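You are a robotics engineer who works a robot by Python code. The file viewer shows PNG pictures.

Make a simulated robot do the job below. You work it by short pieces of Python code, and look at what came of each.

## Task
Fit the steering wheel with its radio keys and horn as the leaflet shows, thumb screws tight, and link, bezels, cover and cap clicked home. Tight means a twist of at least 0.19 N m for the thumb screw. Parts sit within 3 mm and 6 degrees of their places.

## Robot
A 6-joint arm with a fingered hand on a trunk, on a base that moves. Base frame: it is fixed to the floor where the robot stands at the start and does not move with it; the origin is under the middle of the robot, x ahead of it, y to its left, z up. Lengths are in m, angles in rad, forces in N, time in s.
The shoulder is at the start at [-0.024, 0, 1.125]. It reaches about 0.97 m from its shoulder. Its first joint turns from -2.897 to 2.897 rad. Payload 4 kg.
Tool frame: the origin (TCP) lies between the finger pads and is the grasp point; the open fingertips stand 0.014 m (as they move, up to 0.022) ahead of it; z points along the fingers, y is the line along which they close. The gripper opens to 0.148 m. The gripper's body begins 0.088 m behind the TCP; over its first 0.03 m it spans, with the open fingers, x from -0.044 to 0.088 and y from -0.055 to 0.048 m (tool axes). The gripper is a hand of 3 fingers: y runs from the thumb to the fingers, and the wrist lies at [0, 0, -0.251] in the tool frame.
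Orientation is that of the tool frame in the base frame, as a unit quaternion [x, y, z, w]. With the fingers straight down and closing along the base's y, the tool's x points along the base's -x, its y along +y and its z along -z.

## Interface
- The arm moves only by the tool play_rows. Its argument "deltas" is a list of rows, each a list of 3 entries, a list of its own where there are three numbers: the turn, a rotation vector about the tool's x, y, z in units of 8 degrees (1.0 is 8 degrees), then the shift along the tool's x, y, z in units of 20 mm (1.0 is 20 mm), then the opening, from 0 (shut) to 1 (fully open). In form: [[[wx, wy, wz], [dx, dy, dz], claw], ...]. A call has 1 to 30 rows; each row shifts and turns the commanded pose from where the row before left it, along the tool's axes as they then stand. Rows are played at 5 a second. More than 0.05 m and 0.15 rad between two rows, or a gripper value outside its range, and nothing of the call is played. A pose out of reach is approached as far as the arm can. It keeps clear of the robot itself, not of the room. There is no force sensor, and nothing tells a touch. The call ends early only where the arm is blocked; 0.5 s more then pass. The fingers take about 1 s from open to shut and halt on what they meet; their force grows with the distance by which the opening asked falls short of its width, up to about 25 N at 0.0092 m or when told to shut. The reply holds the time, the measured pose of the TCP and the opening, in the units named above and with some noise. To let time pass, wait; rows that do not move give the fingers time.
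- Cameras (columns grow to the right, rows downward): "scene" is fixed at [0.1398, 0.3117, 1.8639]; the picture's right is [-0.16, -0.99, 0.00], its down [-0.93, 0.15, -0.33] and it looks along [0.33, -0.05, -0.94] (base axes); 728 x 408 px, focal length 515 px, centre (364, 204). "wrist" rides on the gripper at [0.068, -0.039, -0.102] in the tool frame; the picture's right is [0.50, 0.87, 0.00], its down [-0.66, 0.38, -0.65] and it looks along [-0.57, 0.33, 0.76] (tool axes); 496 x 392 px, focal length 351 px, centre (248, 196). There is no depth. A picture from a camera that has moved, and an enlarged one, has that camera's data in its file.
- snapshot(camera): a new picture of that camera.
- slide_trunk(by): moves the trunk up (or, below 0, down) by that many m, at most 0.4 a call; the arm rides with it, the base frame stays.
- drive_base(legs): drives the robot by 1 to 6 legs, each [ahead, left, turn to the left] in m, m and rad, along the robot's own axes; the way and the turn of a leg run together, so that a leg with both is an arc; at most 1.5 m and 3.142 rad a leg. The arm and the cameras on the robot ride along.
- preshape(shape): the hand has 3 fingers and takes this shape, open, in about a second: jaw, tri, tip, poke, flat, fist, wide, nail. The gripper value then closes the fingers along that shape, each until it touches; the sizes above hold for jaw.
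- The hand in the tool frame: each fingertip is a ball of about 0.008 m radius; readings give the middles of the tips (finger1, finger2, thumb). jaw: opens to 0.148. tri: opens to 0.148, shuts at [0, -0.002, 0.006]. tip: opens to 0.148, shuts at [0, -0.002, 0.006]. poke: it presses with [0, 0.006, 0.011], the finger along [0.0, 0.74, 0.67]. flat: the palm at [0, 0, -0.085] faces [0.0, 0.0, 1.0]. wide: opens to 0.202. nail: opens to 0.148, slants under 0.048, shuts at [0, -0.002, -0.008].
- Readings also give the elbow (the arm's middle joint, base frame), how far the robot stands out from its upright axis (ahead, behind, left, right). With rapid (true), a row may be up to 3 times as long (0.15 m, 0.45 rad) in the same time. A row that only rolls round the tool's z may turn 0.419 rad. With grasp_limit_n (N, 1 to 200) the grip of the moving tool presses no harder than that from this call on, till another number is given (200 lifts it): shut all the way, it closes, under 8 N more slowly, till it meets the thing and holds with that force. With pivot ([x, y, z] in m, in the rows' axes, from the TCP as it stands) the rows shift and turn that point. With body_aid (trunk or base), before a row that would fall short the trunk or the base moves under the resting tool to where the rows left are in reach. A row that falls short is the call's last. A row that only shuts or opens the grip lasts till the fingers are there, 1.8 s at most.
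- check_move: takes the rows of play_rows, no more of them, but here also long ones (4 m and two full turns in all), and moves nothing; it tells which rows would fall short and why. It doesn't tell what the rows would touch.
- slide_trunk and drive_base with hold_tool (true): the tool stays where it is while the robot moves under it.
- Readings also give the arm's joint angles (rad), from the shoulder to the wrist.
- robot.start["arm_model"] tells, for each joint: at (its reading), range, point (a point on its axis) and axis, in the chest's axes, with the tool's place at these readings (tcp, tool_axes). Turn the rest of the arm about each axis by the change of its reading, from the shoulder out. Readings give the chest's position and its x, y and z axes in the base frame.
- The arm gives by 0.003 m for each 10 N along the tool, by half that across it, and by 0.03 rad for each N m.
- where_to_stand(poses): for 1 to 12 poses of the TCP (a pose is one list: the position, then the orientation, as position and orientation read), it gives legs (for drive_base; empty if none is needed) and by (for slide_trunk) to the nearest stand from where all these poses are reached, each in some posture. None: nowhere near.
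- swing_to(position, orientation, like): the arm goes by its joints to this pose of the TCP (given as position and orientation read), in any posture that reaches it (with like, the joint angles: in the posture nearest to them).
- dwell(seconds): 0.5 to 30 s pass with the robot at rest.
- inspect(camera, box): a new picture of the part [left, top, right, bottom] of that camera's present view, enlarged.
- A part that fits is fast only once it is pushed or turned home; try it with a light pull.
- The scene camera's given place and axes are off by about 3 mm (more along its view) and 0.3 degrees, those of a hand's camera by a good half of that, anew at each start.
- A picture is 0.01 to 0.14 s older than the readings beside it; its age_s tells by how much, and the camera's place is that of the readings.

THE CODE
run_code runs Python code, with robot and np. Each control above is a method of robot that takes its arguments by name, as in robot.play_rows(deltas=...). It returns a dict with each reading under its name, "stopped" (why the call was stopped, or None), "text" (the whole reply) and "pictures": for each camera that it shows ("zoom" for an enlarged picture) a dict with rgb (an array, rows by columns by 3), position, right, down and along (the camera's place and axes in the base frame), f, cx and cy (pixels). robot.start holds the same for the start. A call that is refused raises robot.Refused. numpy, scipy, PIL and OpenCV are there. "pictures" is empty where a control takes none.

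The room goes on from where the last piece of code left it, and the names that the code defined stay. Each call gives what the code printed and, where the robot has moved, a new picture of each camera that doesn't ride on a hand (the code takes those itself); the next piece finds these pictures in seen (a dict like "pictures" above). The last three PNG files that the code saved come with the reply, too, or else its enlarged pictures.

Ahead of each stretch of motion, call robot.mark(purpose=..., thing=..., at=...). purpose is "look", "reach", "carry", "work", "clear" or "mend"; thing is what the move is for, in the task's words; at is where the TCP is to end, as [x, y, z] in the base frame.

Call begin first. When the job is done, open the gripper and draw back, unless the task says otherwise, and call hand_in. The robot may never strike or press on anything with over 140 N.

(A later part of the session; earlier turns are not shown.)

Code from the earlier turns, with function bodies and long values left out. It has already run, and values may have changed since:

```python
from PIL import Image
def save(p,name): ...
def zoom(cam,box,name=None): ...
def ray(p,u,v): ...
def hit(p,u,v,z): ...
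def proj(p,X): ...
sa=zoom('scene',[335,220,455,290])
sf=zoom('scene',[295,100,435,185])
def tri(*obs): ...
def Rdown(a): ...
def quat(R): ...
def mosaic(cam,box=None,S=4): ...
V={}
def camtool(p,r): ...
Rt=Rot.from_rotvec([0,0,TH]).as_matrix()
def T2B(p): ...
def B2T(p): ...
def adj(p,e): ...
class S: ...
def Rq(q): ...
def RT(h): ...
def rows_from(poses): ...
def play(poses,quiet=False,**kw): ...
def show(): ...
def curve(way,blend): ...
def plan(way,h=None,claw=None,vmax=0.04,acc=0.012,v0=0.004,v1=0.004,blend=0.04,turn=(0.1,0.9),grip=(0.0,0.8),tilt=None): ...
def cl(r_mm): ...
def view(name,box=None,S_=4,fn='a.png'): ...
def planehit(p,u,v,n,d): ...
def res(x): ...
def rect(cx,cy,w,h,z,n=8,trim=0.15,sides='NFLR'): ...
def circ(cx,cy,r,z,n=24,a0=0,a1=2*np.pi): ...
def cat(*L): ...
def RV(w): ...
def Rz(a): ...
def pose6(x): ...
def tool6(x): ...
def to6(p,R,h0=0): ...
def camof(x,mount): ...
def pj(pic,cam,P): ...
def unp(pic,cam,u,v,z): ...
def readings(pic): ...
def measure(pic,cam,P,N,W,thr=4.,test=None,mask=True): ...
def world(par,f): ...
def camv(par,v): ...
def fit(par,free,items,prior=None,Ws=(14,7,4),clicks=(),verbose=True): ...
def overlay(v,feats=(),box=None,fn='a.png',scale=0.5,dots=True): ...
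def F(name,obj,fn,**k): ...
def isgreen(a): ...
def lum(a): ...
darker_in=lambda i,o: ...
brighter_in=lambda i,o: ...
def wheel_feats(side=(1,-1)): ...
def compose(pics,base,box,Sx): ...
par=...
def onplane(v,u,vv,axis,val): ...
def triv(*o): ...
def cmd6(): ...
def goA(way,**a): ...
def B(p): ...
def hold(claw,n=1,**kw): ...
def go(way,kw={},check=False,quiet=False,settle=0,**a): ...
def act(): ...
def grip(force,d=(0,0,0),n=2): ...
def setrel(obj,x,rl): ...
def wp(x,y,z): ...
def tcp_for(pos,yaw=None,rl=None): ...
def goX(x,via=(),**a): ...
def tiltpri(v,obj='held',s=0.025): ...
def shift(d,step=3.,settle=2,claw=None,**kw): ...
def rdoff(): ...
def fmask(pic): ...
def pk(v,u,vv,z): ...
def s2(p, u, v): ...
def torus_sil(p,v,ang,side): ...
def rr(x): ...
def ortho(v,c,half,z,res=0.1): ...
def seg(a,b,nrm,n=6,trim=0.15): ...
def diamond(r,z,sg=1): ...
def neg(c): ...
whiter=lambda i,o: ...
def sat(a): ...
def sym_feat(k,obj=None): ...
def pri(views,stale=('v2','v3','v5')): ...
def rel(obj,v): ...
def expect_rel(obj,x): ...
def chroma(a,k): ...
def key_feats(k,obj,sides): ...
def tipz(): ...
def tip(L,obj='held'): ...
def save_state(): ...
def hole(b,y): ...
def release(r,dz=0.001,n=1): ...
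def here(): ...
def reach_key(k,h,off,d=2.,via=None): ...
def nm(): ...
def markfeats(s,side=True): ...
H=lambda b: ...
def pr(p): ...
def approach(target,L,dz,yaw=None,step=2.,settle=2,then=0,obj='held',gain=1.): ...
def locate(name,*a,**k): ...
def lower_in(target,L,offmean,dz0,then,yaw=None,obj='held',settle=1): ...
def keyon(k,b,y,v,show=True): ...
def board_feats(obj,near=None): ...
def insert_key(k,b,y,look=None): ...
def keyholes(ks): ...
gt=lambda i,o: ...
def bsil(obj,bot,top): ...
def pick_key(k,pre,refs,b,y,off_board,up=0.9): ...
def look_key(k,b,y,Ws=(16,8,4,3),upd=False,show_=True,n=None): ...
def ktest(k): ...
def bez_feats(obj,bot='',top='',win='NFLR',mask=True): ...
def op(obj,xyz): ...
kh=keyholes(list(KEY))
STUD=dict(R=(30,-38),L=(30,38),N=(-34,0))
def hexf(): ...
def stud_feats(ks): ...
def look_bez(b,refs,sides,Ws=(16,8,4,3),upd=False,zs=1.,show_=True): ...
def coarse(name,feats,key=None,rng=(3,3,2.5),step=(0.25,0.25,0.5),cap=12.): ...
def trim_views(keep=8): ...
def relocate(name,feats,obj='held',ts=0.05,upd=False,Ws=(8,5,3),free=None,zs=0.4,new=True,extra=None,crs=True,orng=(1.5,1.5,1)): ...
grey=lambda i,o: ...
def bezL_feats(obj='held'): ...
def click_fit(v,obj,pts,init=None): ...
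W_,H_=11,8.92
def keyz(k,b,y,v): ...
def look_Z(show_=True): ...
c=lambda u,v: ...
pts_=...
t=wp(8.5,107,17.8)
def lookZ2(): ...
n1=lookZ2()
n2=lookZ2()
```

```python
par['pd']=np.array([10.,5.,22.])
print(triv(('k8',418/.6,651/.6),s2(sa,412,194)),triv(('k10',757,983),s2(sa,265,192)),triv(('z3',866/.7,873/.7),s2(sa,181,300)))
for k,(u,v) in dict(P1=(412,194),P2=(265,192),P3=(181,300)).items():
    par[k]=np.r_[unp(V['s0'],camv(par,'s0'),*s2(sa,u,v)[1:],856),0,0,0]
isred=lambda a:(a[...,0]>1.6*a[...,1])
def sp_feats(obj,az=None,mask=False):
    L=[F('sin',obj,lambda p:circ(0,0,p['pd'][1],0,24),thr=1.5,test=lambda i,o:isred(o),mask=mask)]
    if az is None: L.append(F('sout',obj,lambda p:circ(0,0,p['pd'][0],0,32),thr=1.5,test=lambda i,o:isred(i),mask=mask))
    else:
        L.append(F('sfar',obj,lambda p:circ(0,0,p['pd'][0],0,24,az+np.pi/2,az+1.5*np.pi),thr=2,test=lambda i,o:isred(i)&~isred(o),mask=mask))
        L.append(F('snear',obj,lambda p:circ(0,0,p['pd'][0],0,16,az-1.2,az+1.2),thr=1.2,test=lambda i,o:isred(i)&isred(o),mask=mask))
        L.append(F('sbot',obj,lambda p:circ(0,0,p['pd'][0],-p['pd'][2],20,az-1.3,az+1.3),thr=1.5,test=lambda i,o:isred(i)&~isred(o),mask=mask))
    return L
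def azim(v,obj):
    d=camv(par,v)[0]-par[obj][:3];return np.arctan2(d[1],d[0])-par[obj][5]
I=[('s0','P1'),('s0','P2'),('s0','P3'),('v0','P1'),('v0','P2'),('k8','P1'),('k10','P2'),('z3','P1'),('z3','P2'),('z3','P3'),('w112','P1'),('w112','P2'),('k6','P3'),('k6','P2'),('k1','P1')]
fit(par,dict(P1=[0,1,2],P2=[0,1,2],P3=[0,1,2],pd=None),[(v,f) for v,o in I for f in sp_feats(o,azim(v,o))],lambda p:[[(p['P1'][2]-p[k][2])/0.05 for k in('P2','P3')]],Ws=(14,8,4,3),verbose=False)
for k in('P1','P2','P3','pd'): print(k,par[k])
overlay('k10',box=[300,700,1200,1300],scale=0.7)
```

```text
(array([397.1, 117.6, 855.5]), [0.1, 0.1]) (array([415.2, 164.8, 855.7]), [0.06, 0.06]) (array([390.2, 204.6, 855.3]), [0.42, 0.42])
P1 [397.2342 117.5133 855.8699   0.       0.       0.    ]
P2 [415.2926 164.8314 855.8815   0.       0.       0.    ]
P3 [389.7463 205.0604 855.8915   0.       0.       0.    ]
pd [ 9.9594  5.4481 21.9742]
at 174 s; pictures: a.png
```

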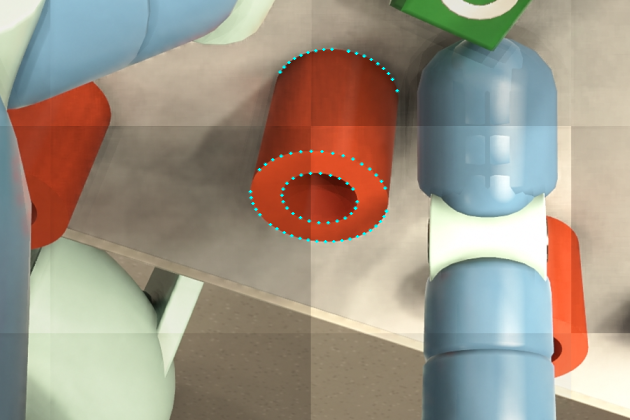

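```python
robot.mark(purpose='clear',thing='left bezel',at=B([552,546,935]))
play([(S.p,S.R.copy(),cl(41))],quiet=True)
def reach_round(obj,name,dz,r,off,h=0,zc=938,feats=None,settle=1,grip_=(0.15,0.7),**k):
    t=par[obj][:3]+[0,0,dz];robot.mark(purpose='reach',thing=name,at=B(t))
    S.off=np.r_[off,0,0,0.002];a=here()
    goA([[a[0],a[1],zc],[t[0],t[1],zc-5],t],h=h,claw=cl(r),vmax=0.042,v1=0.002,settle=settle,blend=0.03,grip=grip_,**k)
def look_tray(feats,free=None,scale=0.45,**k):
    n=nm();relocate(n,feats,obj=None,upd=True,free=free,**k);overlay(n,scale=scale);return n
reach_round('P2','first spacer',-1,24.5,[0,0.5,0.5])
n=look_tray(sp_feats('P2',2.09)+sp_feats('P1',1.3)[:2]+[kh])
```

```text
t 178.8 cmd [0.4153 0.1643 0.8544] meas-cmd mm [0.2 1.7 0.9] rot mrad [0.  0.  4.6] w 0.0323 tips [[21.5, 12.0, 6.0], [-21.1, 11.9, 5.8], [0.4, -23.9, 6.4]] j [0.22, 0.405, 0.0, 2.34, 0.11, 0.271, -0.333]
w143/sin 21/24 0.1; w143/sfar 23/24 0.4; w143/snear 14/16 0.5; w143/sbot 20/20 0.0; w143/sin 23/24 0.3; w143/sfar 19/24 0.2; w143/keyholes 83/120 0.1
w143 tcp [416.16 164.89 853.75  -0.52  -0.98   3.23] sd [0.05 0.07 0.1 ] off [ 0.9  0.6 -0.6 -0.5 -1.   3.2] rd-vis [-0.4  0.5  0.6]
at 179 s; pictures: scene, a.png
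```

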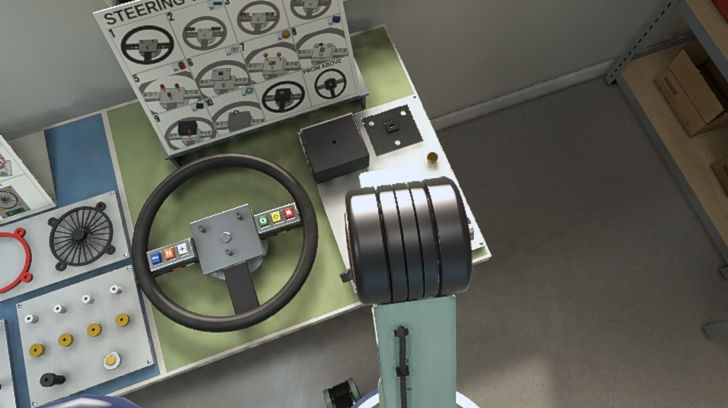

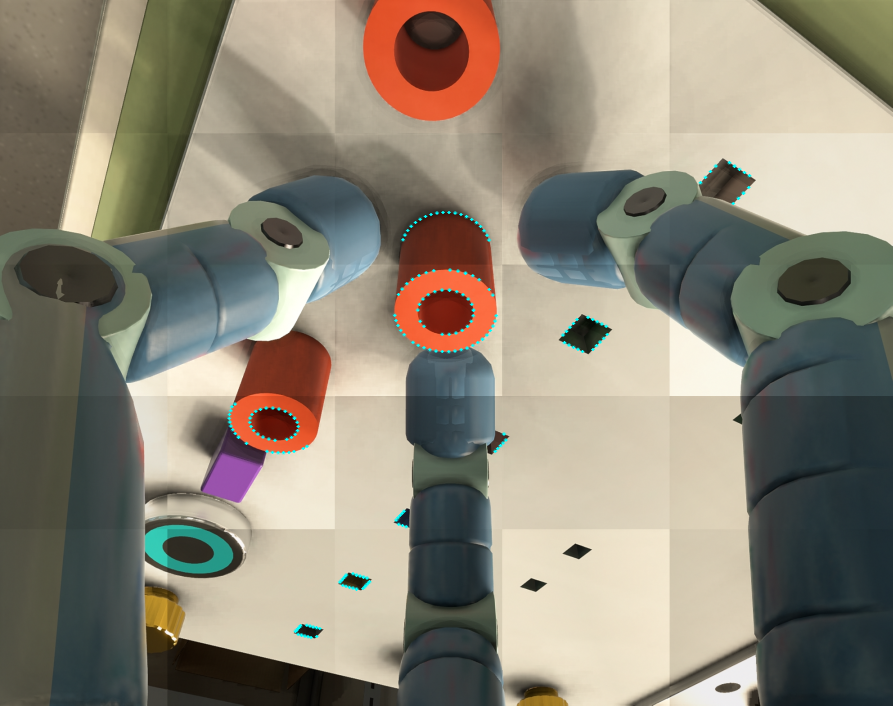

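```python
def stud(k): return wp(*STUD[k],par['st'][0])
def take(obj,force,feats,refs,pre=None,**k):
    pre=pre or S.lastview;d=(par[obj][:3]-par[pre][:3])*[1,1,0]
    grip(force,d=d*0.8 if np.linalg.norm(d)>1.3 else (0,0,0))
    x=par[pre].copy()
    if np.linalg.norm(d)>1.3: x[:3]+=d
    S.rel=expect_rel(obj,x);S.zrel=(S.rel[0][2]+0.3,tipz())
def carry(target,name,L,gap,off,zc=950,yaw=None,lift=0,settle=2,final_h=None):
    """bring the point L below the held part's origin to gap above target"""
    robot.mark(purpose='carry',thing=name,at=B(np.array(target)+[0,0,L-S.rel[0][2]]))
    if lift: go([S.p@Rt+[0,0,lift/1000]],vmax=0.008,v1=0.008,quiet=True)
    h=S.h if final_h is None else final_h
    S.off=np.r_[off,0,0,0.003];a=here()
    if yaw is None:
        t=np.array(target)+[0,0,gap]-Rz(h)@(S.rel[0]+S.rel[1]@[0,0,-L])
        goA([[a[0],a[1],zc],[t[0],t[1],zc],t],h=h,vmax=0.042,v0=0.012 if lift else 0.004,v1=0.003,settle=settle,blend=0.03,turn=(0.2,0.8))
    else:
        x=tcp_for(np.array(target)+[0,0,gap+L],yaw=yaw)
        goX(x,via=[[a[0],a[1],zc],[x[0],x[1],zc]],vmax=0.042,v0=0.012 if lift else 0.004,v1=0.003,settle=settle,blend=0.03,turn=(0.2,0.8))
def look_sp(k,others,upd=True,show_=True):
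    n=nm();az=S.h+2.094-(S.h+np.arctan2(S.rel[1][1,0],S.rel[1][0,0]))
    relocate(n,stud_feats(others)+[hexf()]+S.refs+sp_feats('held',az),upd=upd,free=dict(held=[0,1,2,3,4]),zs=0.7)
    print('bottom-stud',(tip(22)-stud(k)).round(2))
    if show_: overlay(n,scale=0.5)
    return n
par['ZL']=np.r_[wp(0,107,17.1)+[-0.2,0.25,0],0,0,0];par['ZR']=np.r_[542.95,331.35,892.5,0,0,-0.0237]
S.refs=[]
take('P2',8,None,None)
carry(stud('L'),'first spacer to the left stud',22,4.5,[-0.8,0.8,1.0],zc=955)
look_sp('L','RN')
```

```text
t 180.4 cmd [0.4153 0.1643 0.8544] meas-cmd mm [0.3 1.7 1.2] rot mrad [0.  0.  4.6] w 0.0163 tips [[13.5, 6.6, 6.0], [-13.7, 8.0, 5.5], [-0.8, -15.6, 4.8]] j [0.22, 0.403, 0.0, 2.34, 0.11, 0.271, -0.333]
t 183.7 cmd [0.5745 0.4757 0.9242] meas-cmd mm [0.2 2.6 2. ] rot mrad [-1.3  1.5  1.8] w 0.0156 tips [[11.2, 6.9, 5.3], [-14.5, 7.2, 5.8], [0.1, -15.0, 5.7]] j [-0.449, 0.593, 0.0, 1.606, -0.077, 0.826, 0.49]
w144/studR 22/32 0.2; w144/studN 13/32 0.4; w144/hex 6/36 1.0; w144/sin 21/24 0.0; w144/sfar 16/24 0.4; w144/snear 10/16 0.2; w144/sbot 10/20 0.3
w144 tcp [575.09 476.66 925.8   -0.95   1.15   3.73] sd [0.15 0.25 0.3 ] off [ 0.5  0.9  1.6 -1.   1.1  3.7] rd-vis [-0.1  0.5  0.1]
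  held [574.37 475.78 929.01  29.14 -10.27   0.22] sd [0.199 0.322 0.43  0.008 0.009]
  rel [-0.72 -0.88  3.21]
bottom-stud [ 1.74 -0.07  6.2 ]
at 184 s; pictures: scene, a.png
```

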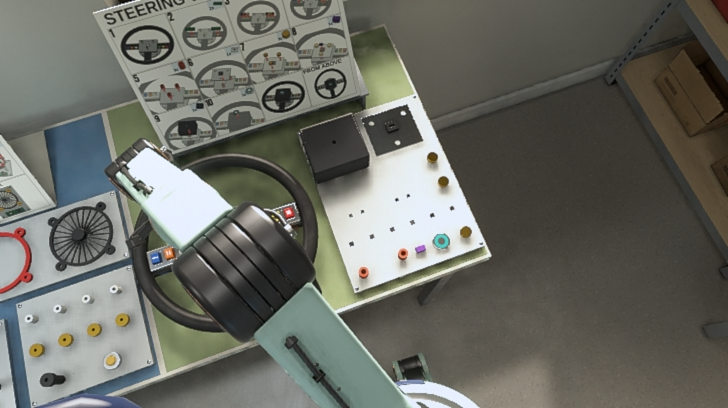

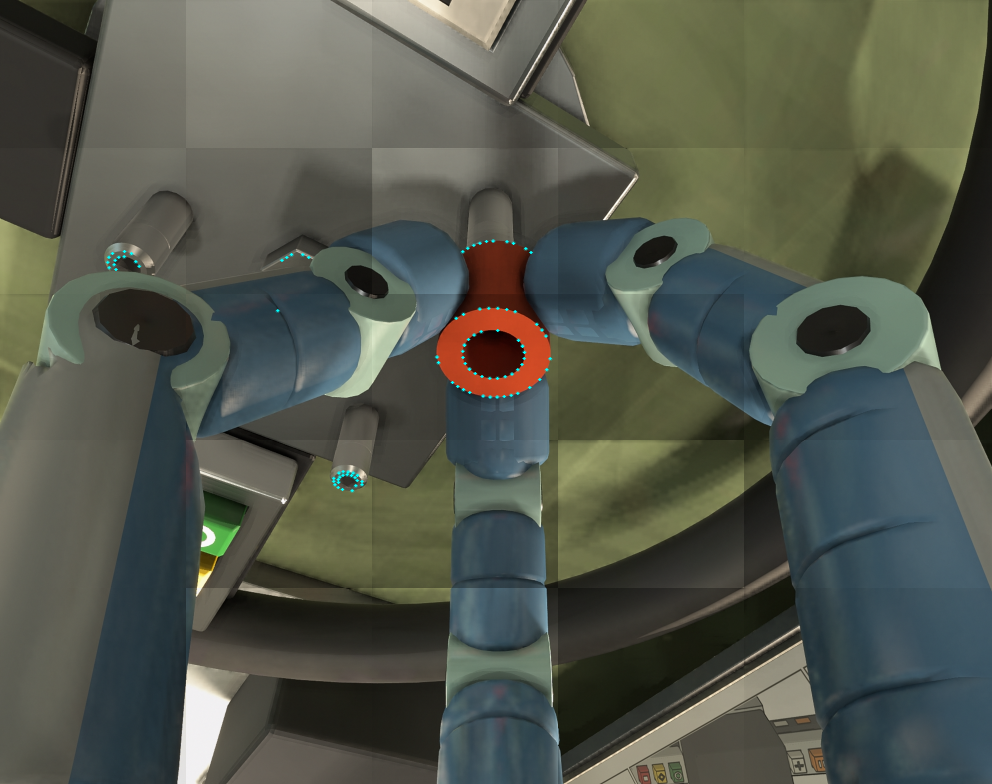

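```python
approach(stud('L')+[0,0.2,0],22,4,step=2,gain=0.85,then=7,settle=1)
look_sp('L','RN',upd=False,show_=False);overlay(S.lastview,box=[600,300,1400,950],scale=0.6)
```

```text
shift [-1.48  0.23 -4.  ] 0
t 185.6 cmd [0.5731 0.476  0.9132] meas-cmd mm [ 0.  -0.4  1.8] rot mrad [-1.5 -1.3  1.8] w 0.0156 tips [[12.8, 7.2, 5.7], [-13.0, 8.5, 5.6], [0.2, -15.8, 5.0]] j [-0.449, 0.607, 0.0, 1.62, -0.079, 0.798, 0.492]
w145/studR 23/32 0.1; w145/studN 1/32 1.7; w145/hex 1/36 1.6; w145/sin 24/24 0.1; w145/sfar 16/24 0.3; w145/snear 11/16 0.2; w145/sbot 10/20 0.2
w145 tcp [572.98 476.44 914.36  -0.63  -0.58   2.78] sd [0.27 0.7  0.6 ] off [-0.1  0.5  1.2 -0.6 -0.6  2.8] rd-vis [-0.1 -1.   0.5]
  held [572.72 475.99 917.63   8.86  14.11  -0.57] sd [0.295 0.724 0.668 0.007 0.01 ]
  rel [-0.26 -0.45  3.26]
bottom-stud [-0.44 -0.31 -5.19]
at 186 s; pictures: scene, a.png
```

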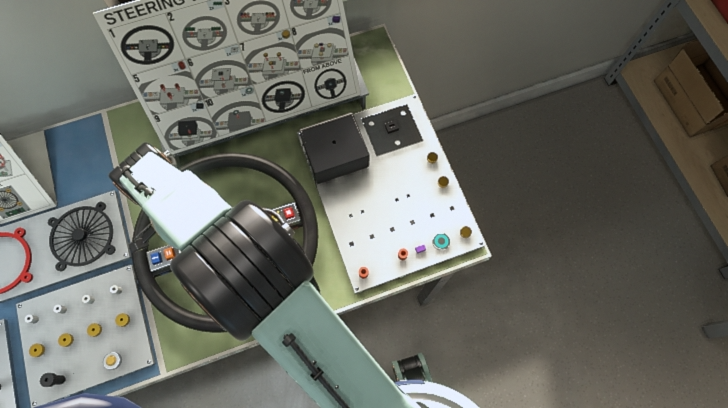

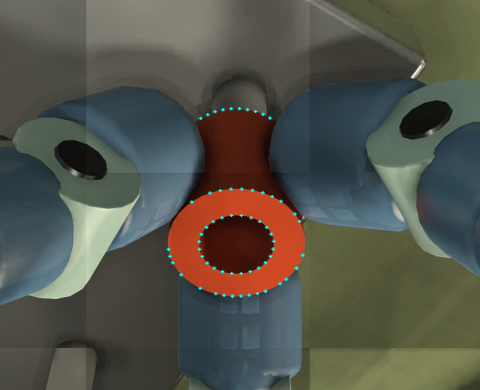

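```python
print('hub FL',triv(('v16',797/.7,564/.7),('w144',1272,356),('w131',793/.55,372/.55))[0]-par['wheel'][:3])
shift([[0.1,0.1,-20.0]],step=4.5,settle=1)
look_sp('L','RN',upd=False,show_=False);overlay(S.lastview,box=[600,300,1400,950],scale=0.6,fn='b.png')
if par['held'][2]<899.5:
    robot.mark(purpose='clear',thing='first spacer',at=B(here()+[0,0,40]))
    release(24.5,dz=0.0)
    reach_round('P3','second spacer',-1,24.5,[0.5,0.5,-0.3],zc=945)
    n=look_tray(sp_feats('P3',2.09)+sp_feats('P1',1.5)[:2]+[kh])
```

```text
hub FL [55.288  60.3719 -1.6845]
t 187.0 cmd [0.5732 0.4761 0.8932] meas-cmd mm [-1.3  1.7  1.7] rot mrad [-1.5 -1.3  1.8] w 0.0159 tips [[12.8, 7.2, 5.7], [-13.0, 8.5, 5.6], [0.2, -15.8, 5.0]] j [-0.449, 0.641, 0.0, 1.625, -0.084, 0.757, 0.497]
w146/studR 18/32 0.2; w146/hex 1/36 1.9; w146/sin 12/24 0.3; w146/sfar 16/24 0.4; w146/snear 13/16 0.1; w146/sbot 8/20 0.2
w146 tcp [572.46 477.31 894.54  -0.62  -0.81   3.37] sd [0.3  0.83 0.57] off [-0.7  1.2  1.4 -0.6 -0.8  3.4] rd-vis [ 0.   0.1 -0. ]
  held [572.36 476.71 897.93  15.12   7.55   0.1 ] sd [0.325 0.853 0.665 0.007 0.011]
  rel [-0.11 -0.61  3.39]
bottom-stud [ -0.67   0.55 -24.89]
t 191.2 cmd [0.3892 0.2046 0.8552] meas-cmd mm [0.4 0.3 1.3] rot mrad [-1.3  1.5  1.8] w 0.0338 tips [[20.9, 11.8, 6.0], [-20.7, 12.4, 6.1], [0.0, -23.4, 4.4]] j [0.119, 0.36, 0.0, 2.443, 0.077, 0.209, -0.202]
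w147/sin 23/24 0.1; w147/sfar 23/24 0.1; w147/snear 12/16 0.4; w147/sbot 20/20 0.1; w147/sin 19/24 0.2; w147/sfar 12/24 0.1; w147/keyholes 81/120 0.2
w147 tcp [390.23 204.37 856.56  -0.5    0.24   3.54] sd [0.07 0.09 0.14] off [ 1.  -0.2  1.4 -0.5  0.2  3.5] rd-vis [0.  0.  0.2]
at 191 s; pictures: scene, b.png, a.png
```

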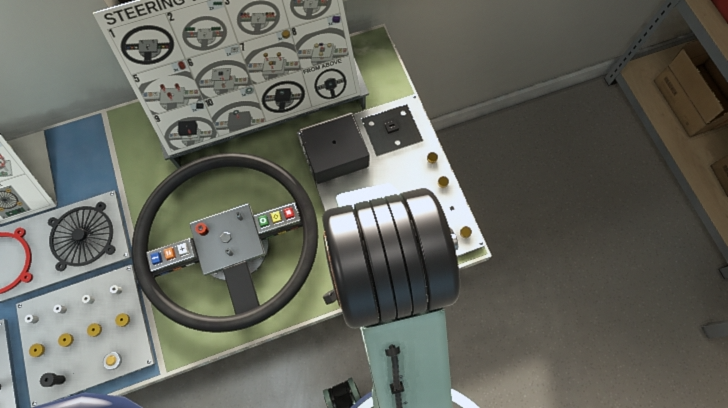

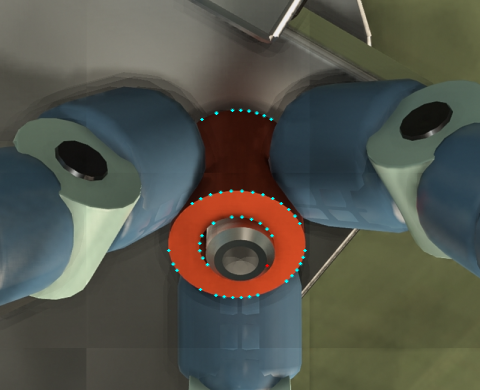

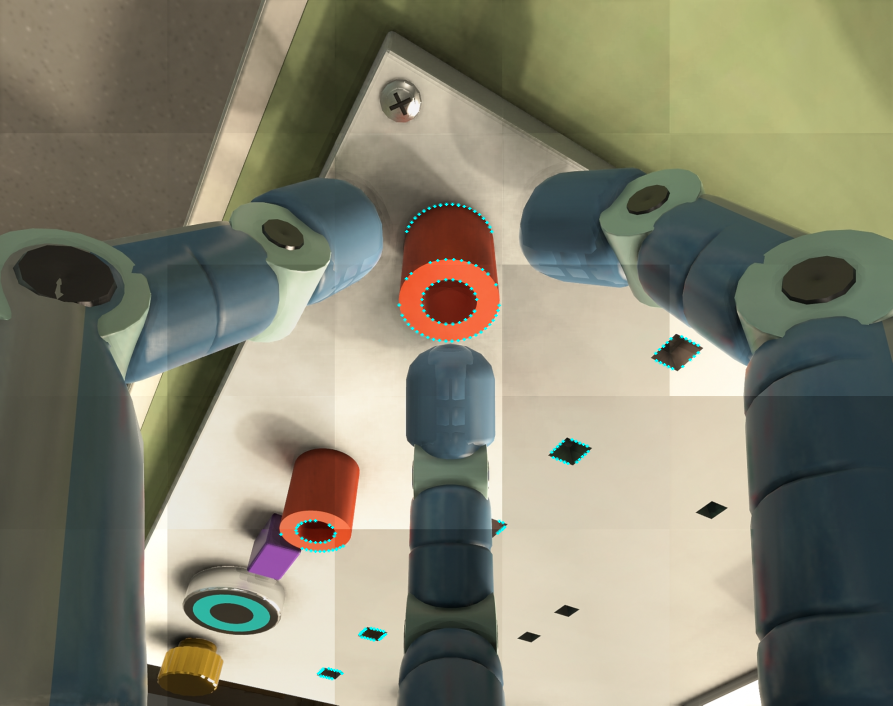

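```python
take('P3',8,None,None)
carry(stud('N'),'second spacer to the near stud',22,4.5,[-0.4,0.8,1.3],zc=950)
S.refs=bez_feats('ZR','','',win='L')
look_sp('N','LR')
```

```text
t 192.5 cmd [0.3892 0.2046 0.8552] meas-cmd mm [1.7 0.1 1.1] rot mrad [-1.5 -1.3  1.8] w 0.0139 tips [[14.2, 7.7, 5.9], [-13.2, 8.4, 6.2], [0.2, -14.2, 6.5]] j [0.115, 0.361, 0.0, 2.443, 0.075, 0.208, -0.197]
t 195.4 cmd [0.5097 0.4371 0.9267] meas-cmd mm [-0.4  1.2 -0.5] rot mrad [-1.3  1.5  1.8] w 0.014 tips [[14.2, 7.7, 5.9], [-13.2, 8.4, 6.2], [0.2, -14.2, 6.5]] j [-0.436, 0.436, 0.0, 1.906, -0.087, 0.682, 0.492]
w148/studL 20/32 0.1; w148/studR 23/32 0.3; w148/hex 6/36 1.1; w148/win 4/21 0.9; w148/sin 23/24 0.0; w148/sfar 21/24 0.4; w148/snear 7/16 0.4; w148/sbot 11/20 0.2
w148 tcp [508.73 437.98 926.97  -1.25   1.25   3.66] sd [0.22 0.16 0.27] off [-1.   0.9  0.3 -1.3  1.3  3.7] rd-vis [0.4 0.1 0.1]
  held [509.78 438.82 927.77  11.92  15.09  -0.53] sd [0.255 0.255 0.411 0.007 0.009]
  rel [1.05 0.84 0.8 ]
bottom-stud [0.64 0.51 4.95]
at 195 s; pictures: scene, a.png
```

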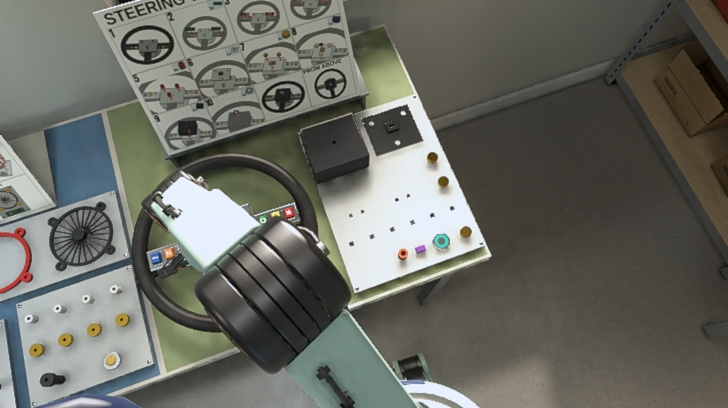

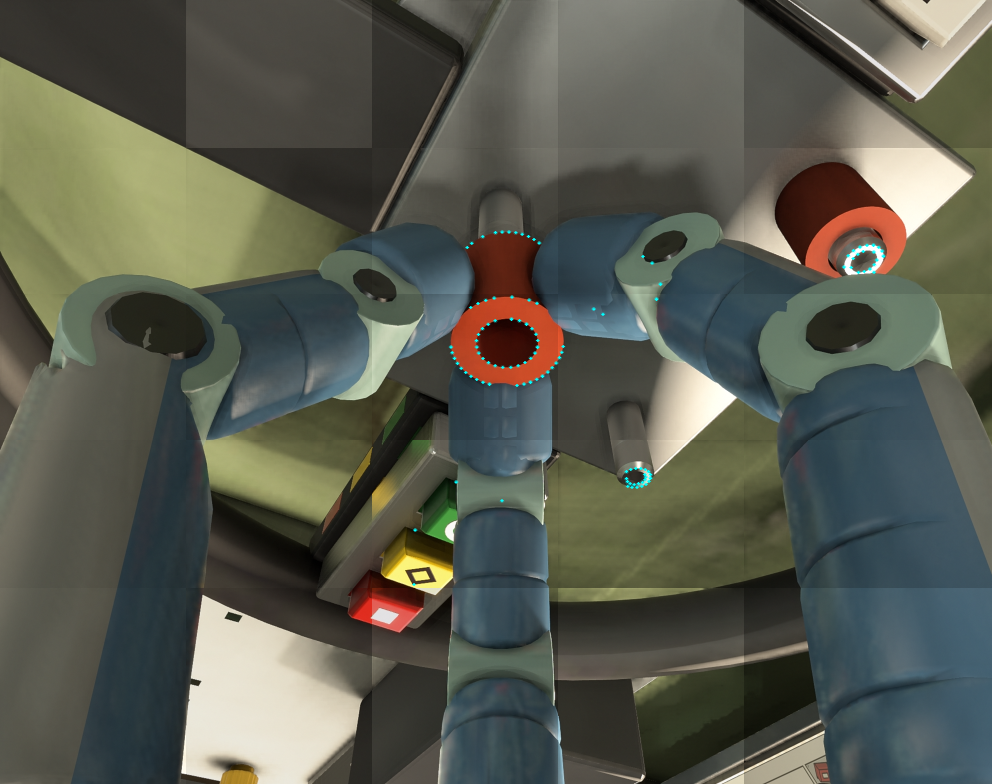

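```python
S.refs=[]
def put_sp(k,others):
    e=tip(22)-stud(k)
    approach(stud(k),22,3,step=2,gain=0.85,then=e[2]+2,settle=0)
    z=rdoff()[2]-S.off[2];print('lag',z)
    if z>3.5: return False
    shift([[0,0,-20.4]],step=4.5,settle=1)
    look_sp(k,others,upd=False,show_=False);overlay(S.lastview,box=[600,300,1400,950],scale=0.5,fn='b.png')
    return par['held'][2]<899.5
if put_sp('N','LR'):
    robot.mark(purpose='clear',thing='second spacer',at=B(here()+[0,0,40]))
    release(24.5,dz=0.0)
    reach_round('P1','third spacer',-1,24.5,[0.8,0.2,0.5],zc=945)
    n=look_tray(sp_feats('P1',2.09)+[kh])
```

```text
shift [-0.54 -0.44 -3.  ] 0
t 197.2 cmd [0.5091 0.4366 0.9167] meas-cmd mm [-0.3  2.9  1.9] rot mrad [-1.5 -1.3  1.8] w 0.014 tips [[14.2, 7.7, 5.9], [-13.0, 6.2, 6.2], [0.2, -14.2, 6.5]] j [-0.433, 0.454, 0.0, 1.913, -0.091, 0.658, 0.492]
lag 0.9599589847822472
t 198.5 cmd [0.5091 0.4366 0.8963] meas-cmd mm [-1.2  3.5  1.9] rot mrad [-1.3  1.5  1.8] w 0.014 tips [[14.2, 7.7, 5.9], [-13.0, 6.2, 6.2], [0.2, -14.2, 6.5]] j [-0.431, 0.492, 0.0, 1.916, -0.094, 0.614, 0.496]
w149/studL 8/32 0.3; w149/studR 25/32 0.2; w149/hex 8/36 0.7; w149/sin 18/24 0.1; w149/sfar 16/24 0.5; w149/snear 9/16 0.2; w149/sbot 9/20 0.3
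w149 tcp [508.3  437.59 898.18  -0.89   0.52   3.78] sd [0.24 0.15 0.24] off [-0.8  1.   1.8 -0.9  0.5  3.8] rd-vis [0.1 0.6 0.3]
  held [509.35 438.68 898.96  -2.46  17.36  -0.98] sd [0.276 0.26  0.423 0.008 0.009]
  rel [1.06 1.08 0.79]
bottom-stud [  0.16   0.06 -23.86]
t 202.9 cmd [0.3964 0.1173 0.8544] meas-cmd mm [0.1 0.2 0.3] rot mrad [-1.5 -1.3  1.8] w 0.0328 tips [[22.3, 11.2, 5.4], [-21.0, 11.5, 5.9], [0.0, -25.6, 5.9]] j [0.368, 0.405, 0.0, 2.354, 0.185, 0.262, -0.553]
w150/sin 19/24 0.1; w150/sfar 22/24 0.5; w150/snear 12/16 0.4; w150/sbot 18/20 0.1; w150/keyholes 58/120 0.2
w150 tcp [396.71 117.09 853.79  -1.24  -1.06   3.74] sd [0.07 0.09 0.16] off [ 0.3 -0.2 -0.6 -1.2 -1.1  3.7] rd-vis [-0.5 -0.1  0.8]
at 203 s; pictures: scene, b.png, a.png
```

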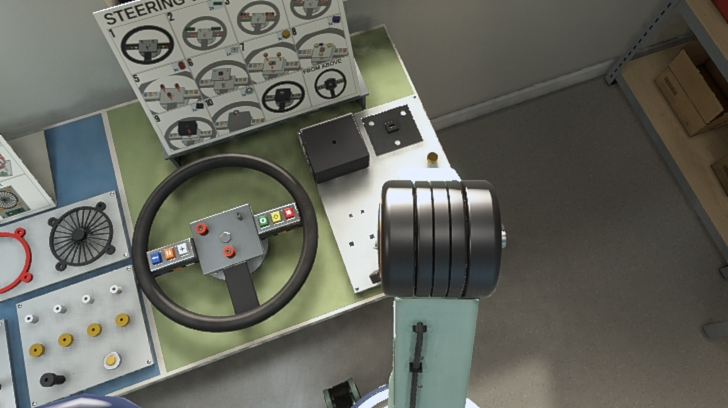

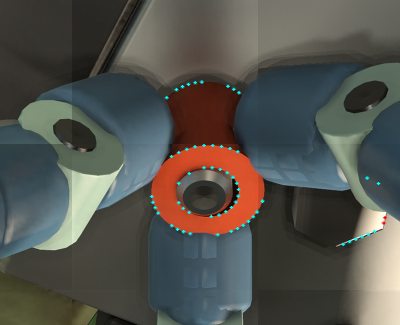

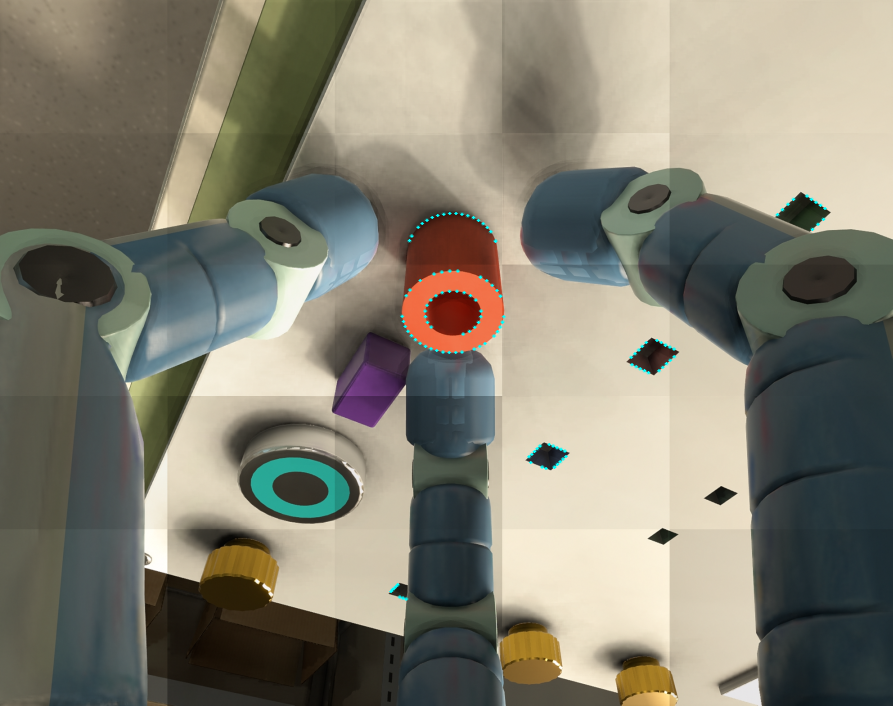

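```python
take('P1',8,None,None)
carry(stud('R'),'third spacer to the right stud',22,4.5,[-0.6,0.9,1.0],zc=950)
look_sp('R','LN')
```

```text
t 204.3 cmd [0.3964 0.1173 0.8544] meas-cmd mm [0.2 0.2 0.4] rot mrad [-1.5 -1.3  1.8] w 0.014 tips [[13.1, 8.3, 6.3], [-12.8, 7.1, 5.9], [0.1, -15.6, 6.2]] j [0.368, 0.405, 0.0, 2.356, 0.185, 0.262, -0.553]
t 207.6 cmd [0.5729 0.3992 0.9242] meas-cmd mm [ 0.1  1.3 -0.2] rot mrad [-1.3  1.5  1.8] w 0.0141 tips [[13.1, 8.3, 6.3], [-12.8, 7.1, 5.9], [0.1, -15.6, 6.2]] j [-0.314, 0.527, 0.0, 1.728, -0.059, 0.763, 0.346]
w151/hex 12/36 0.1; w151/sin 24/24 0.0; w151/sfar 20/24 0.4; w151/snear 10/16 0.3; w151/sbot 12/20 0.2
w151 tcp [573.19 399.46 924.33  -0.66   0.39   3.99] sd [0.19 0.28 1.03] off [ 0.3  0.3  0.1 -0.7  0.4  4. ] rd-vis [ 0.8  0.8 -0.1]
  held [573.11 400.85 927.75  -9.76  -4.36   0.04] sd [0.225 0.336 1.067 0.007 0.008]
  rel [-0.08  1.38  3.42]
bottom-stud [0.44 0.14 4.93]
at 208 s; pictures: scene, a.png
```

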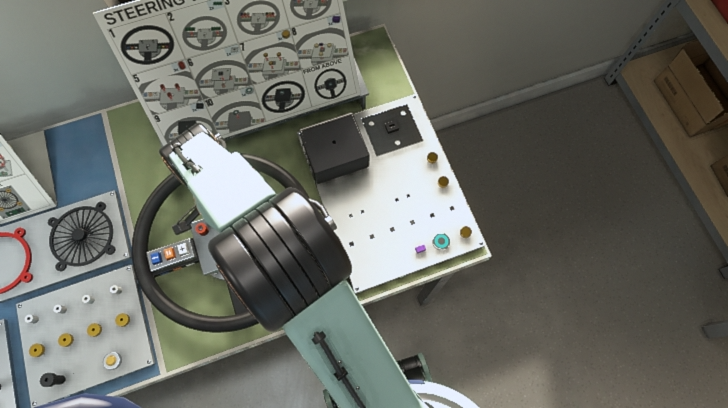

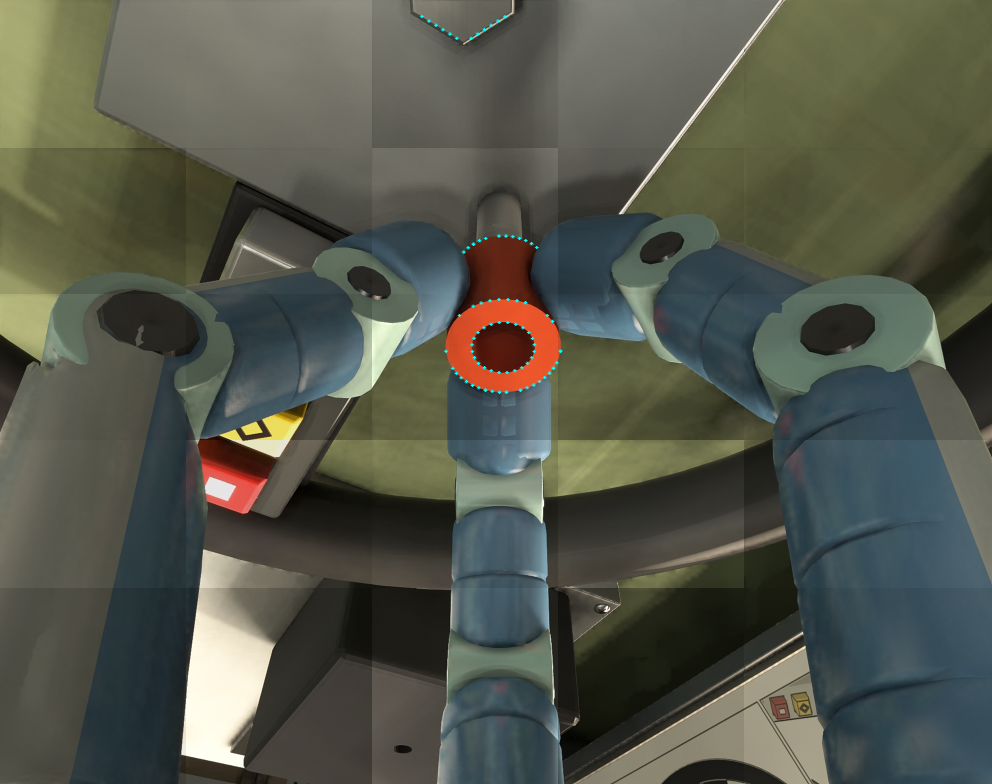

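```python
ok=put_sp('R','LN');print(ok)
Image.fromarray(ortho('s0',[671,33],65,838,0.16)).save('a.png')
print('sock',triv(('v1',129,551),('v2',1291,1325),s2(sf,493,123)))
```

```text
shift [-0.37 -0.12 -3.  ] 0
t 209.3 cmd [0.5725 0.399  0.9143] meas-cmd mm [-0.5  1.6  1.6] rot mrad [-1.5 -1.3  1.8] w 0.0141 tips [[13.1, 8.3, 6.3], [-12.8, 7.1, 5.9], [0.1, -15.6, 6.2]] j [-0.316, 0.541, 0.0, 1.738, -0.061, 0.738, 0.349]
lag 1.2719293668180853
t 210.6 cmd [0.5725 0.399  0.8939] meas-cmd mm [0.2 2.1 0.2] rot mrad [-1.5 -1.3  1.8] w 0.0142 tips [[13.1, 8.3, 6.3], [-12.8, 7.1, 5.9], [0.1, -15.6, 6.2]] j [-0.312, 0.578, 0.0, 1.74, -0.063, 0.698, 0.349]
w152/hex 19/36 0.3; w152/sin 15/24 0.1; w152/sfar 21/24 0.4; w152/snear 11/16 0.1; w152/sbot 11/20 0.2
w152 tcp [572.2  399.7  894.98  -0.69  -0.64   3.32] sd [0.13 0.22 0.64] off [-0.3  0.7  1.1 -0.7 -0.6  3.3] rd-vis [ 0.3  0.7 -0. ]
  held [572.21 401.11 898.45  -8.51  -3.95  -0.77] sd [0.181 0.286 0.707 0.007 0.008]
  rel [0.01 1.4  3.47]
bottom-stud [ -0.48   0.43 -24.37]
True
sock (array([673.4,  33.6, 850.1]), [0.08, 0.64, 0.69])
at 211 s; pictures: scene, b.png, a.png
```

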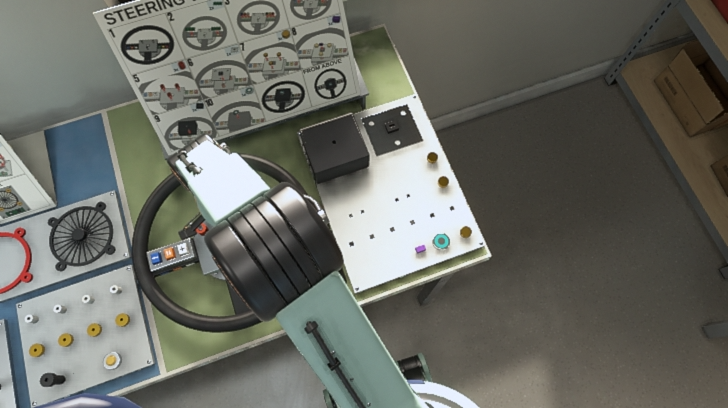

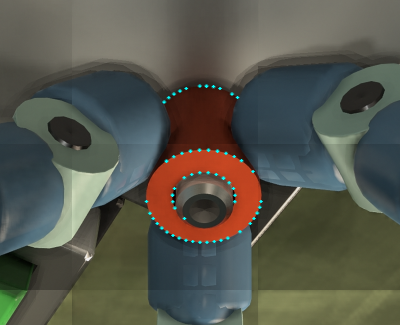

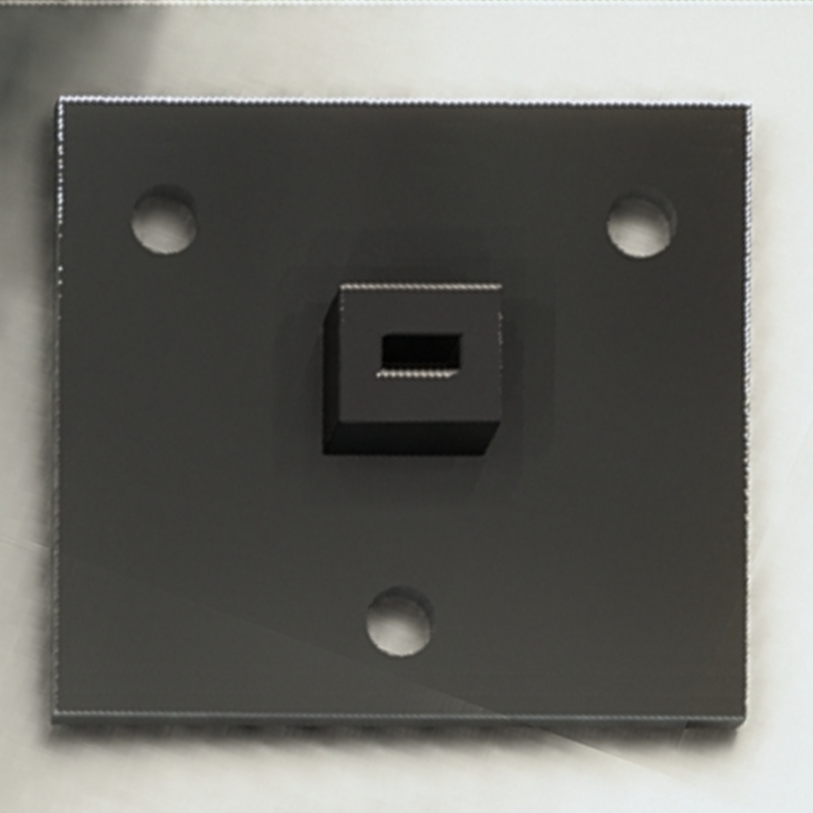

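```python
par['plate']=np.array([670.3,33.7,838,0,0,-0.008]);par['ld']=np.array([99.,111.,5.4,4.,22.,26.,12.,6.,13.,4.])
def plate_feats(obj,bot='',top='NFLR',sock='NFLR',holes='RLN',hw=1):
    L=[F('pholes',obj,lambda p:cat(*[circ(*STUD[k],p['ld'][2],0,20) for k in holes]),thr=2,w=hw),
       F('psil',obj,lambda p:cat(*[rect(0,0,p['ld'][0],p['ld'][1],z,20,0.05,s) for ss,z in((bot,-p['ld'][9]+0.1),(top,-0.1)) for s in ss]),thr=3)]
    if sock: L+=[F('sock',obj,lambda p:rect(p['ld'][3],0,p['ld'][4],p['ld'][5],p['ld'][6],10,0.1,sock),thr=1.5),F('slot',obj,lambda p:cat(rect(p['ld'][3],0,p['ld'][7],p['ld'][8],p['ld'][6],8,0.15,'NF'),rect(p['ld'][3],0,p['ld'][7],p['ld'][8],p['ld'][6],4,0.2,'LR')),thr=1.5,test=darker_in)]
    return L
I={'s0':plate_feats('plate','NL','FR'),'v1':plate_feats('plate','NL','FR'),'v2':plate_feats('plate','NL','FR'),'v12':plate_feats('plate','NL','FR'),'k7':plate_feats('plate','N','FL'),'z1':plate_feats('plate','L','N',''),'z5':plate_feats('plate','NL','FR'),'z6':plate_feats('plate','NL','FR'),'v0':plate_feats('plate','NR','FL')}
fit(par,dict(plate=[0,1,2,5],ld=None),[(v,f) for v in I for f in I[v]],Ws=(10,6,3),verbose=False);print(par['plate'],par['ld'])
robot.mark(purpose='clear',thing='third spacer',at=B(here()+[0,0,45]))
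release(24.5,dz=0.0)
t=op('plate',[par['ld'][3]+3.5,0,14.7]);robot.mark(purpose='reach',thing='horn plate, by its socket',at=B(t))
S.off=np.array([-0.3,0.3,0.8,0,0,0.003]);a=here()
goA([[a[0],a[1],945],[t[0]-10,t[1]+20,940],[t[0],t[1],900],t],h=par['plate'][5]-0.003,claw=cl(28),vmax=0.042,v1=0.002,settle=1,blend=0.03)
n=look_tray(plate_feats('plate','NL','FR'),scale=0.6)
```

```text
[670.502   33.7216 838.078    0.       0.      -0.0068] [ 98.4353 109.9833   5.3582   3.3997  21.1289  25.5974  11.6304   5.95    12.7596   3.7028]
t 215.0 cmd [0.6777 0.0334 0.852 ] meas-cmd mm [0.8 0.8 1.9] rot mrad [-1.5 -1.3  5.9] w 0.0395 tips [[24.6, 14.5, 6.0], [-23.6, 14.4, 6.2], [0.0, -27.8, 6.0]] j [0.33, 0.913, 0.0, 1.185, 0.052, 0.92, -0.36]
w153/pholes 6/60 1.0; w153/psil 31/80 0.5; w153/sock 26/40 0.5
w153 tcp [679.3   33.34 851.89  -3.39  -2.33  -4.56] sd [0.1  0.07 0.13] off [ 1.6 -0.  -0.1 -3.4 -2.3  5.2] rd-vis [-0.1  0.5  1.9]
at 215 s; pictures: scene, a.png
```

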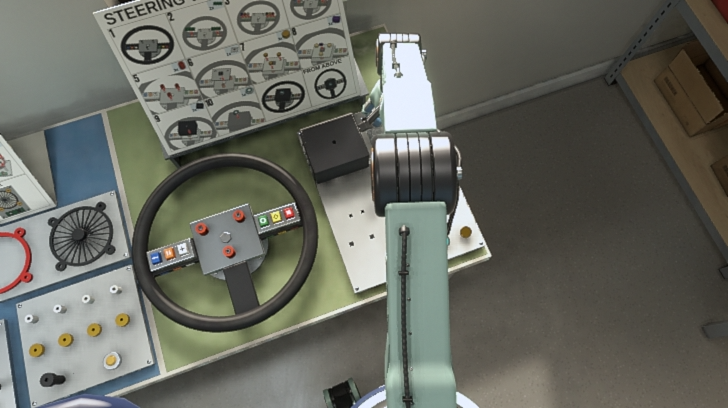

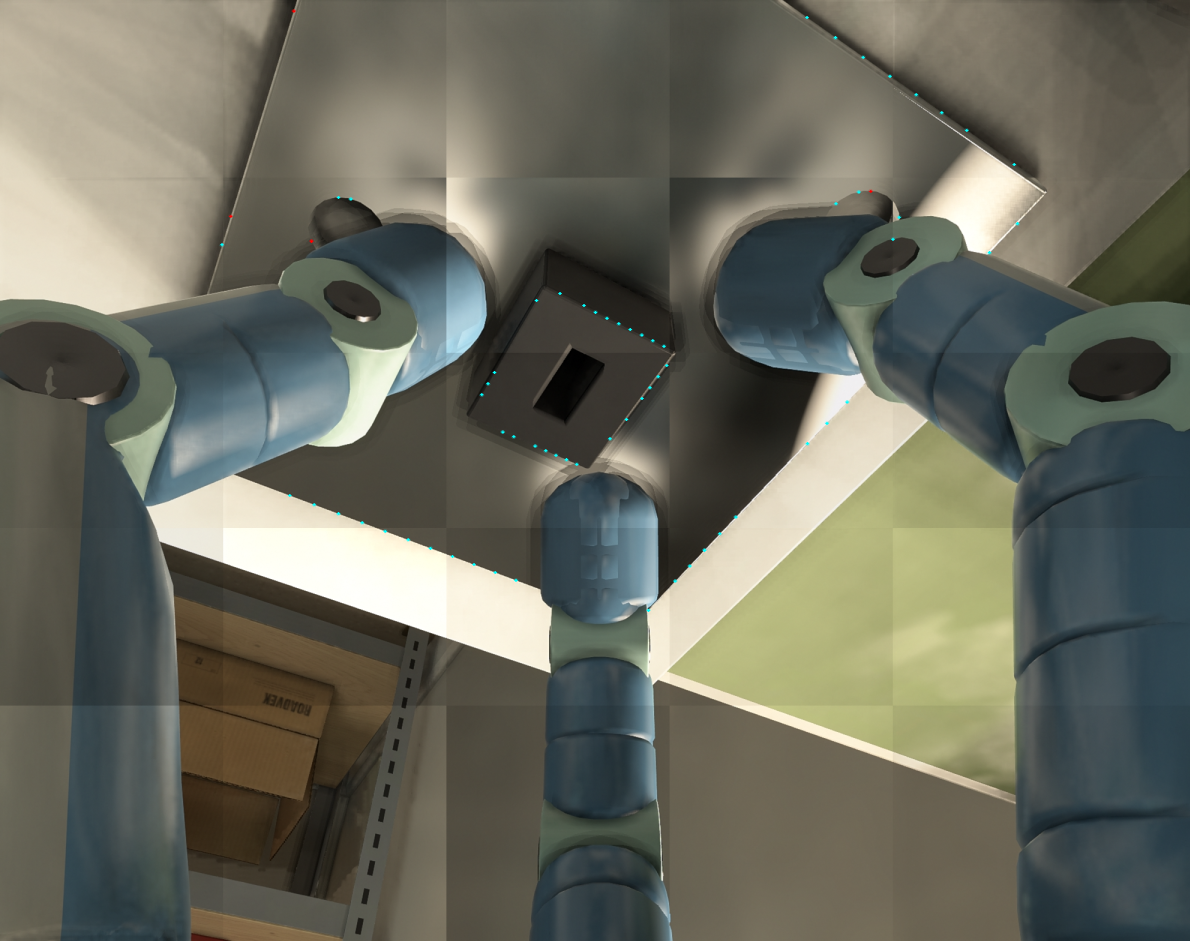

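```python
par['lo']=np.array([0.,0.])
def plate_feats(obj,bot='',top='NFLR',sock='NFLR',holes='RLN',hw=1):
    L=[F('pholes',obj,lambda p:cat(*[circ(*STUD[k],p['ld'][2],0,24) for k in holes]),thr=1.2,w=hw),
       F('psil',obj,lambda p:cat(*[rect(p['lo'][0],0,p['ld'][0],p['ld'][1],z,24,0.05,s) for ss,z in((bot,-p['ld'][9]+0.1),(top,-0.1)) for s in ss]),thr=3)]
    if sock: L+=[F('sock',obj,lambda p:rect(p['ld'][3],0,p['ld'][4],p['ld'][5],p['ld'][6],10,0.1,sock),thr=1.),F('slot',obj,lambda p:cat(rect(p['ld'][3],0,p['ld'][7],p['ld'][8],p['ld'][6],8,0.15,'NF'),rect(p['ld'][3],0,p['ld'][7],p['ld'][8],p['ld'][6],4,0.2,'LR')),thr=1.,test=darker_in)]
    return L
par['ld'][[3,4,5,6]]=[4,21.6,25.6,12]
n='w153';par[n][:3]=np.mean(V[n]['rd'],0)[:3]
I={'s0':plate_feats('plate','NL','FR'),'v1':plate_feats('plate','NL','FR'),'v2':plate_feats('plate','NL','FR'),'v12':plate_feats('plate','NL','FR'),'k7':plate_feats('plate','N','FL'),'z1':plate_feats('plate','L','N',''),'z5':plate_feats('plate','NL','FR'),'z6':plate_feats('plate','NL','FR'),'v0':plate_feats('plate','NR','FL'),n:plate_feats('plate','L','NFR')}
coarse(n,I[n])
fit(par,{'plate':[0,1,2,5],'ld':None,'lo':[0],n:None},[(v,f) for v in I for f in I[v]],pri([n]),Ws=(12,8,5,3));print(par['plate'],par['ld'],par['lo'],par[n])
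overlay(n,I[n],box=[400,0,1800,1050],scale=0.8)
```

```text
s0/pholes 58/72 0.3; s0/psil 48/96 0.7; s0/sock 34/40 0.4; s0/slot 16/24 0.7; v1/pholes 34/72 0.3; v1/psil 39/96 0.4; v1/sock 26/40 0.7; v1/slot 11/24 0.2; v2/pholes 22/72 1.0; v2/psil 8/96 1.4; v2/sock 6/40 1.7; v2/slot 15/24 0.6; v12/pholes 9/72 0.9; v12/psil 35/96 0.4; v12/sock 5/40 0.8; k7/pholes 41/72 0.3; k7/psil 6/72 0.5; k7/sock 4/40 1.0; z1/pholes 8/72 1.3; z1/psil 7/48 0.4; z5/pholes 26/72 0.5; z5/psil 7/96 1.1; z5/sock 25/40 0.7; z5/slot 20/24 0.6; z6/pholes 14/72 0.8; z6/psil 22/96 0.4; v0/pholes 37/72 0.6; v0/psil 55/96 0.7; v0/sock 35/40 0.2; v0/slot 15/24 0.5; w153/pholes 10/72 0.6; w153/psil 47/96 0.3; w153/sock 26/40 0.3; w153/slot 11/24 0.1
[670.5653  33.7077 838.044    0.       0.      -0.0083] [ 98.5706 110.145    5.4403   3.3661  21.3618  25.7494  11.642    5.7259  12.3176   3.4331] [-0.0635  0.    ] [678.988   34.0038 852.8356  -0.0013  -0.002   -0.0051]
at 215 s; pictures: a.png
```

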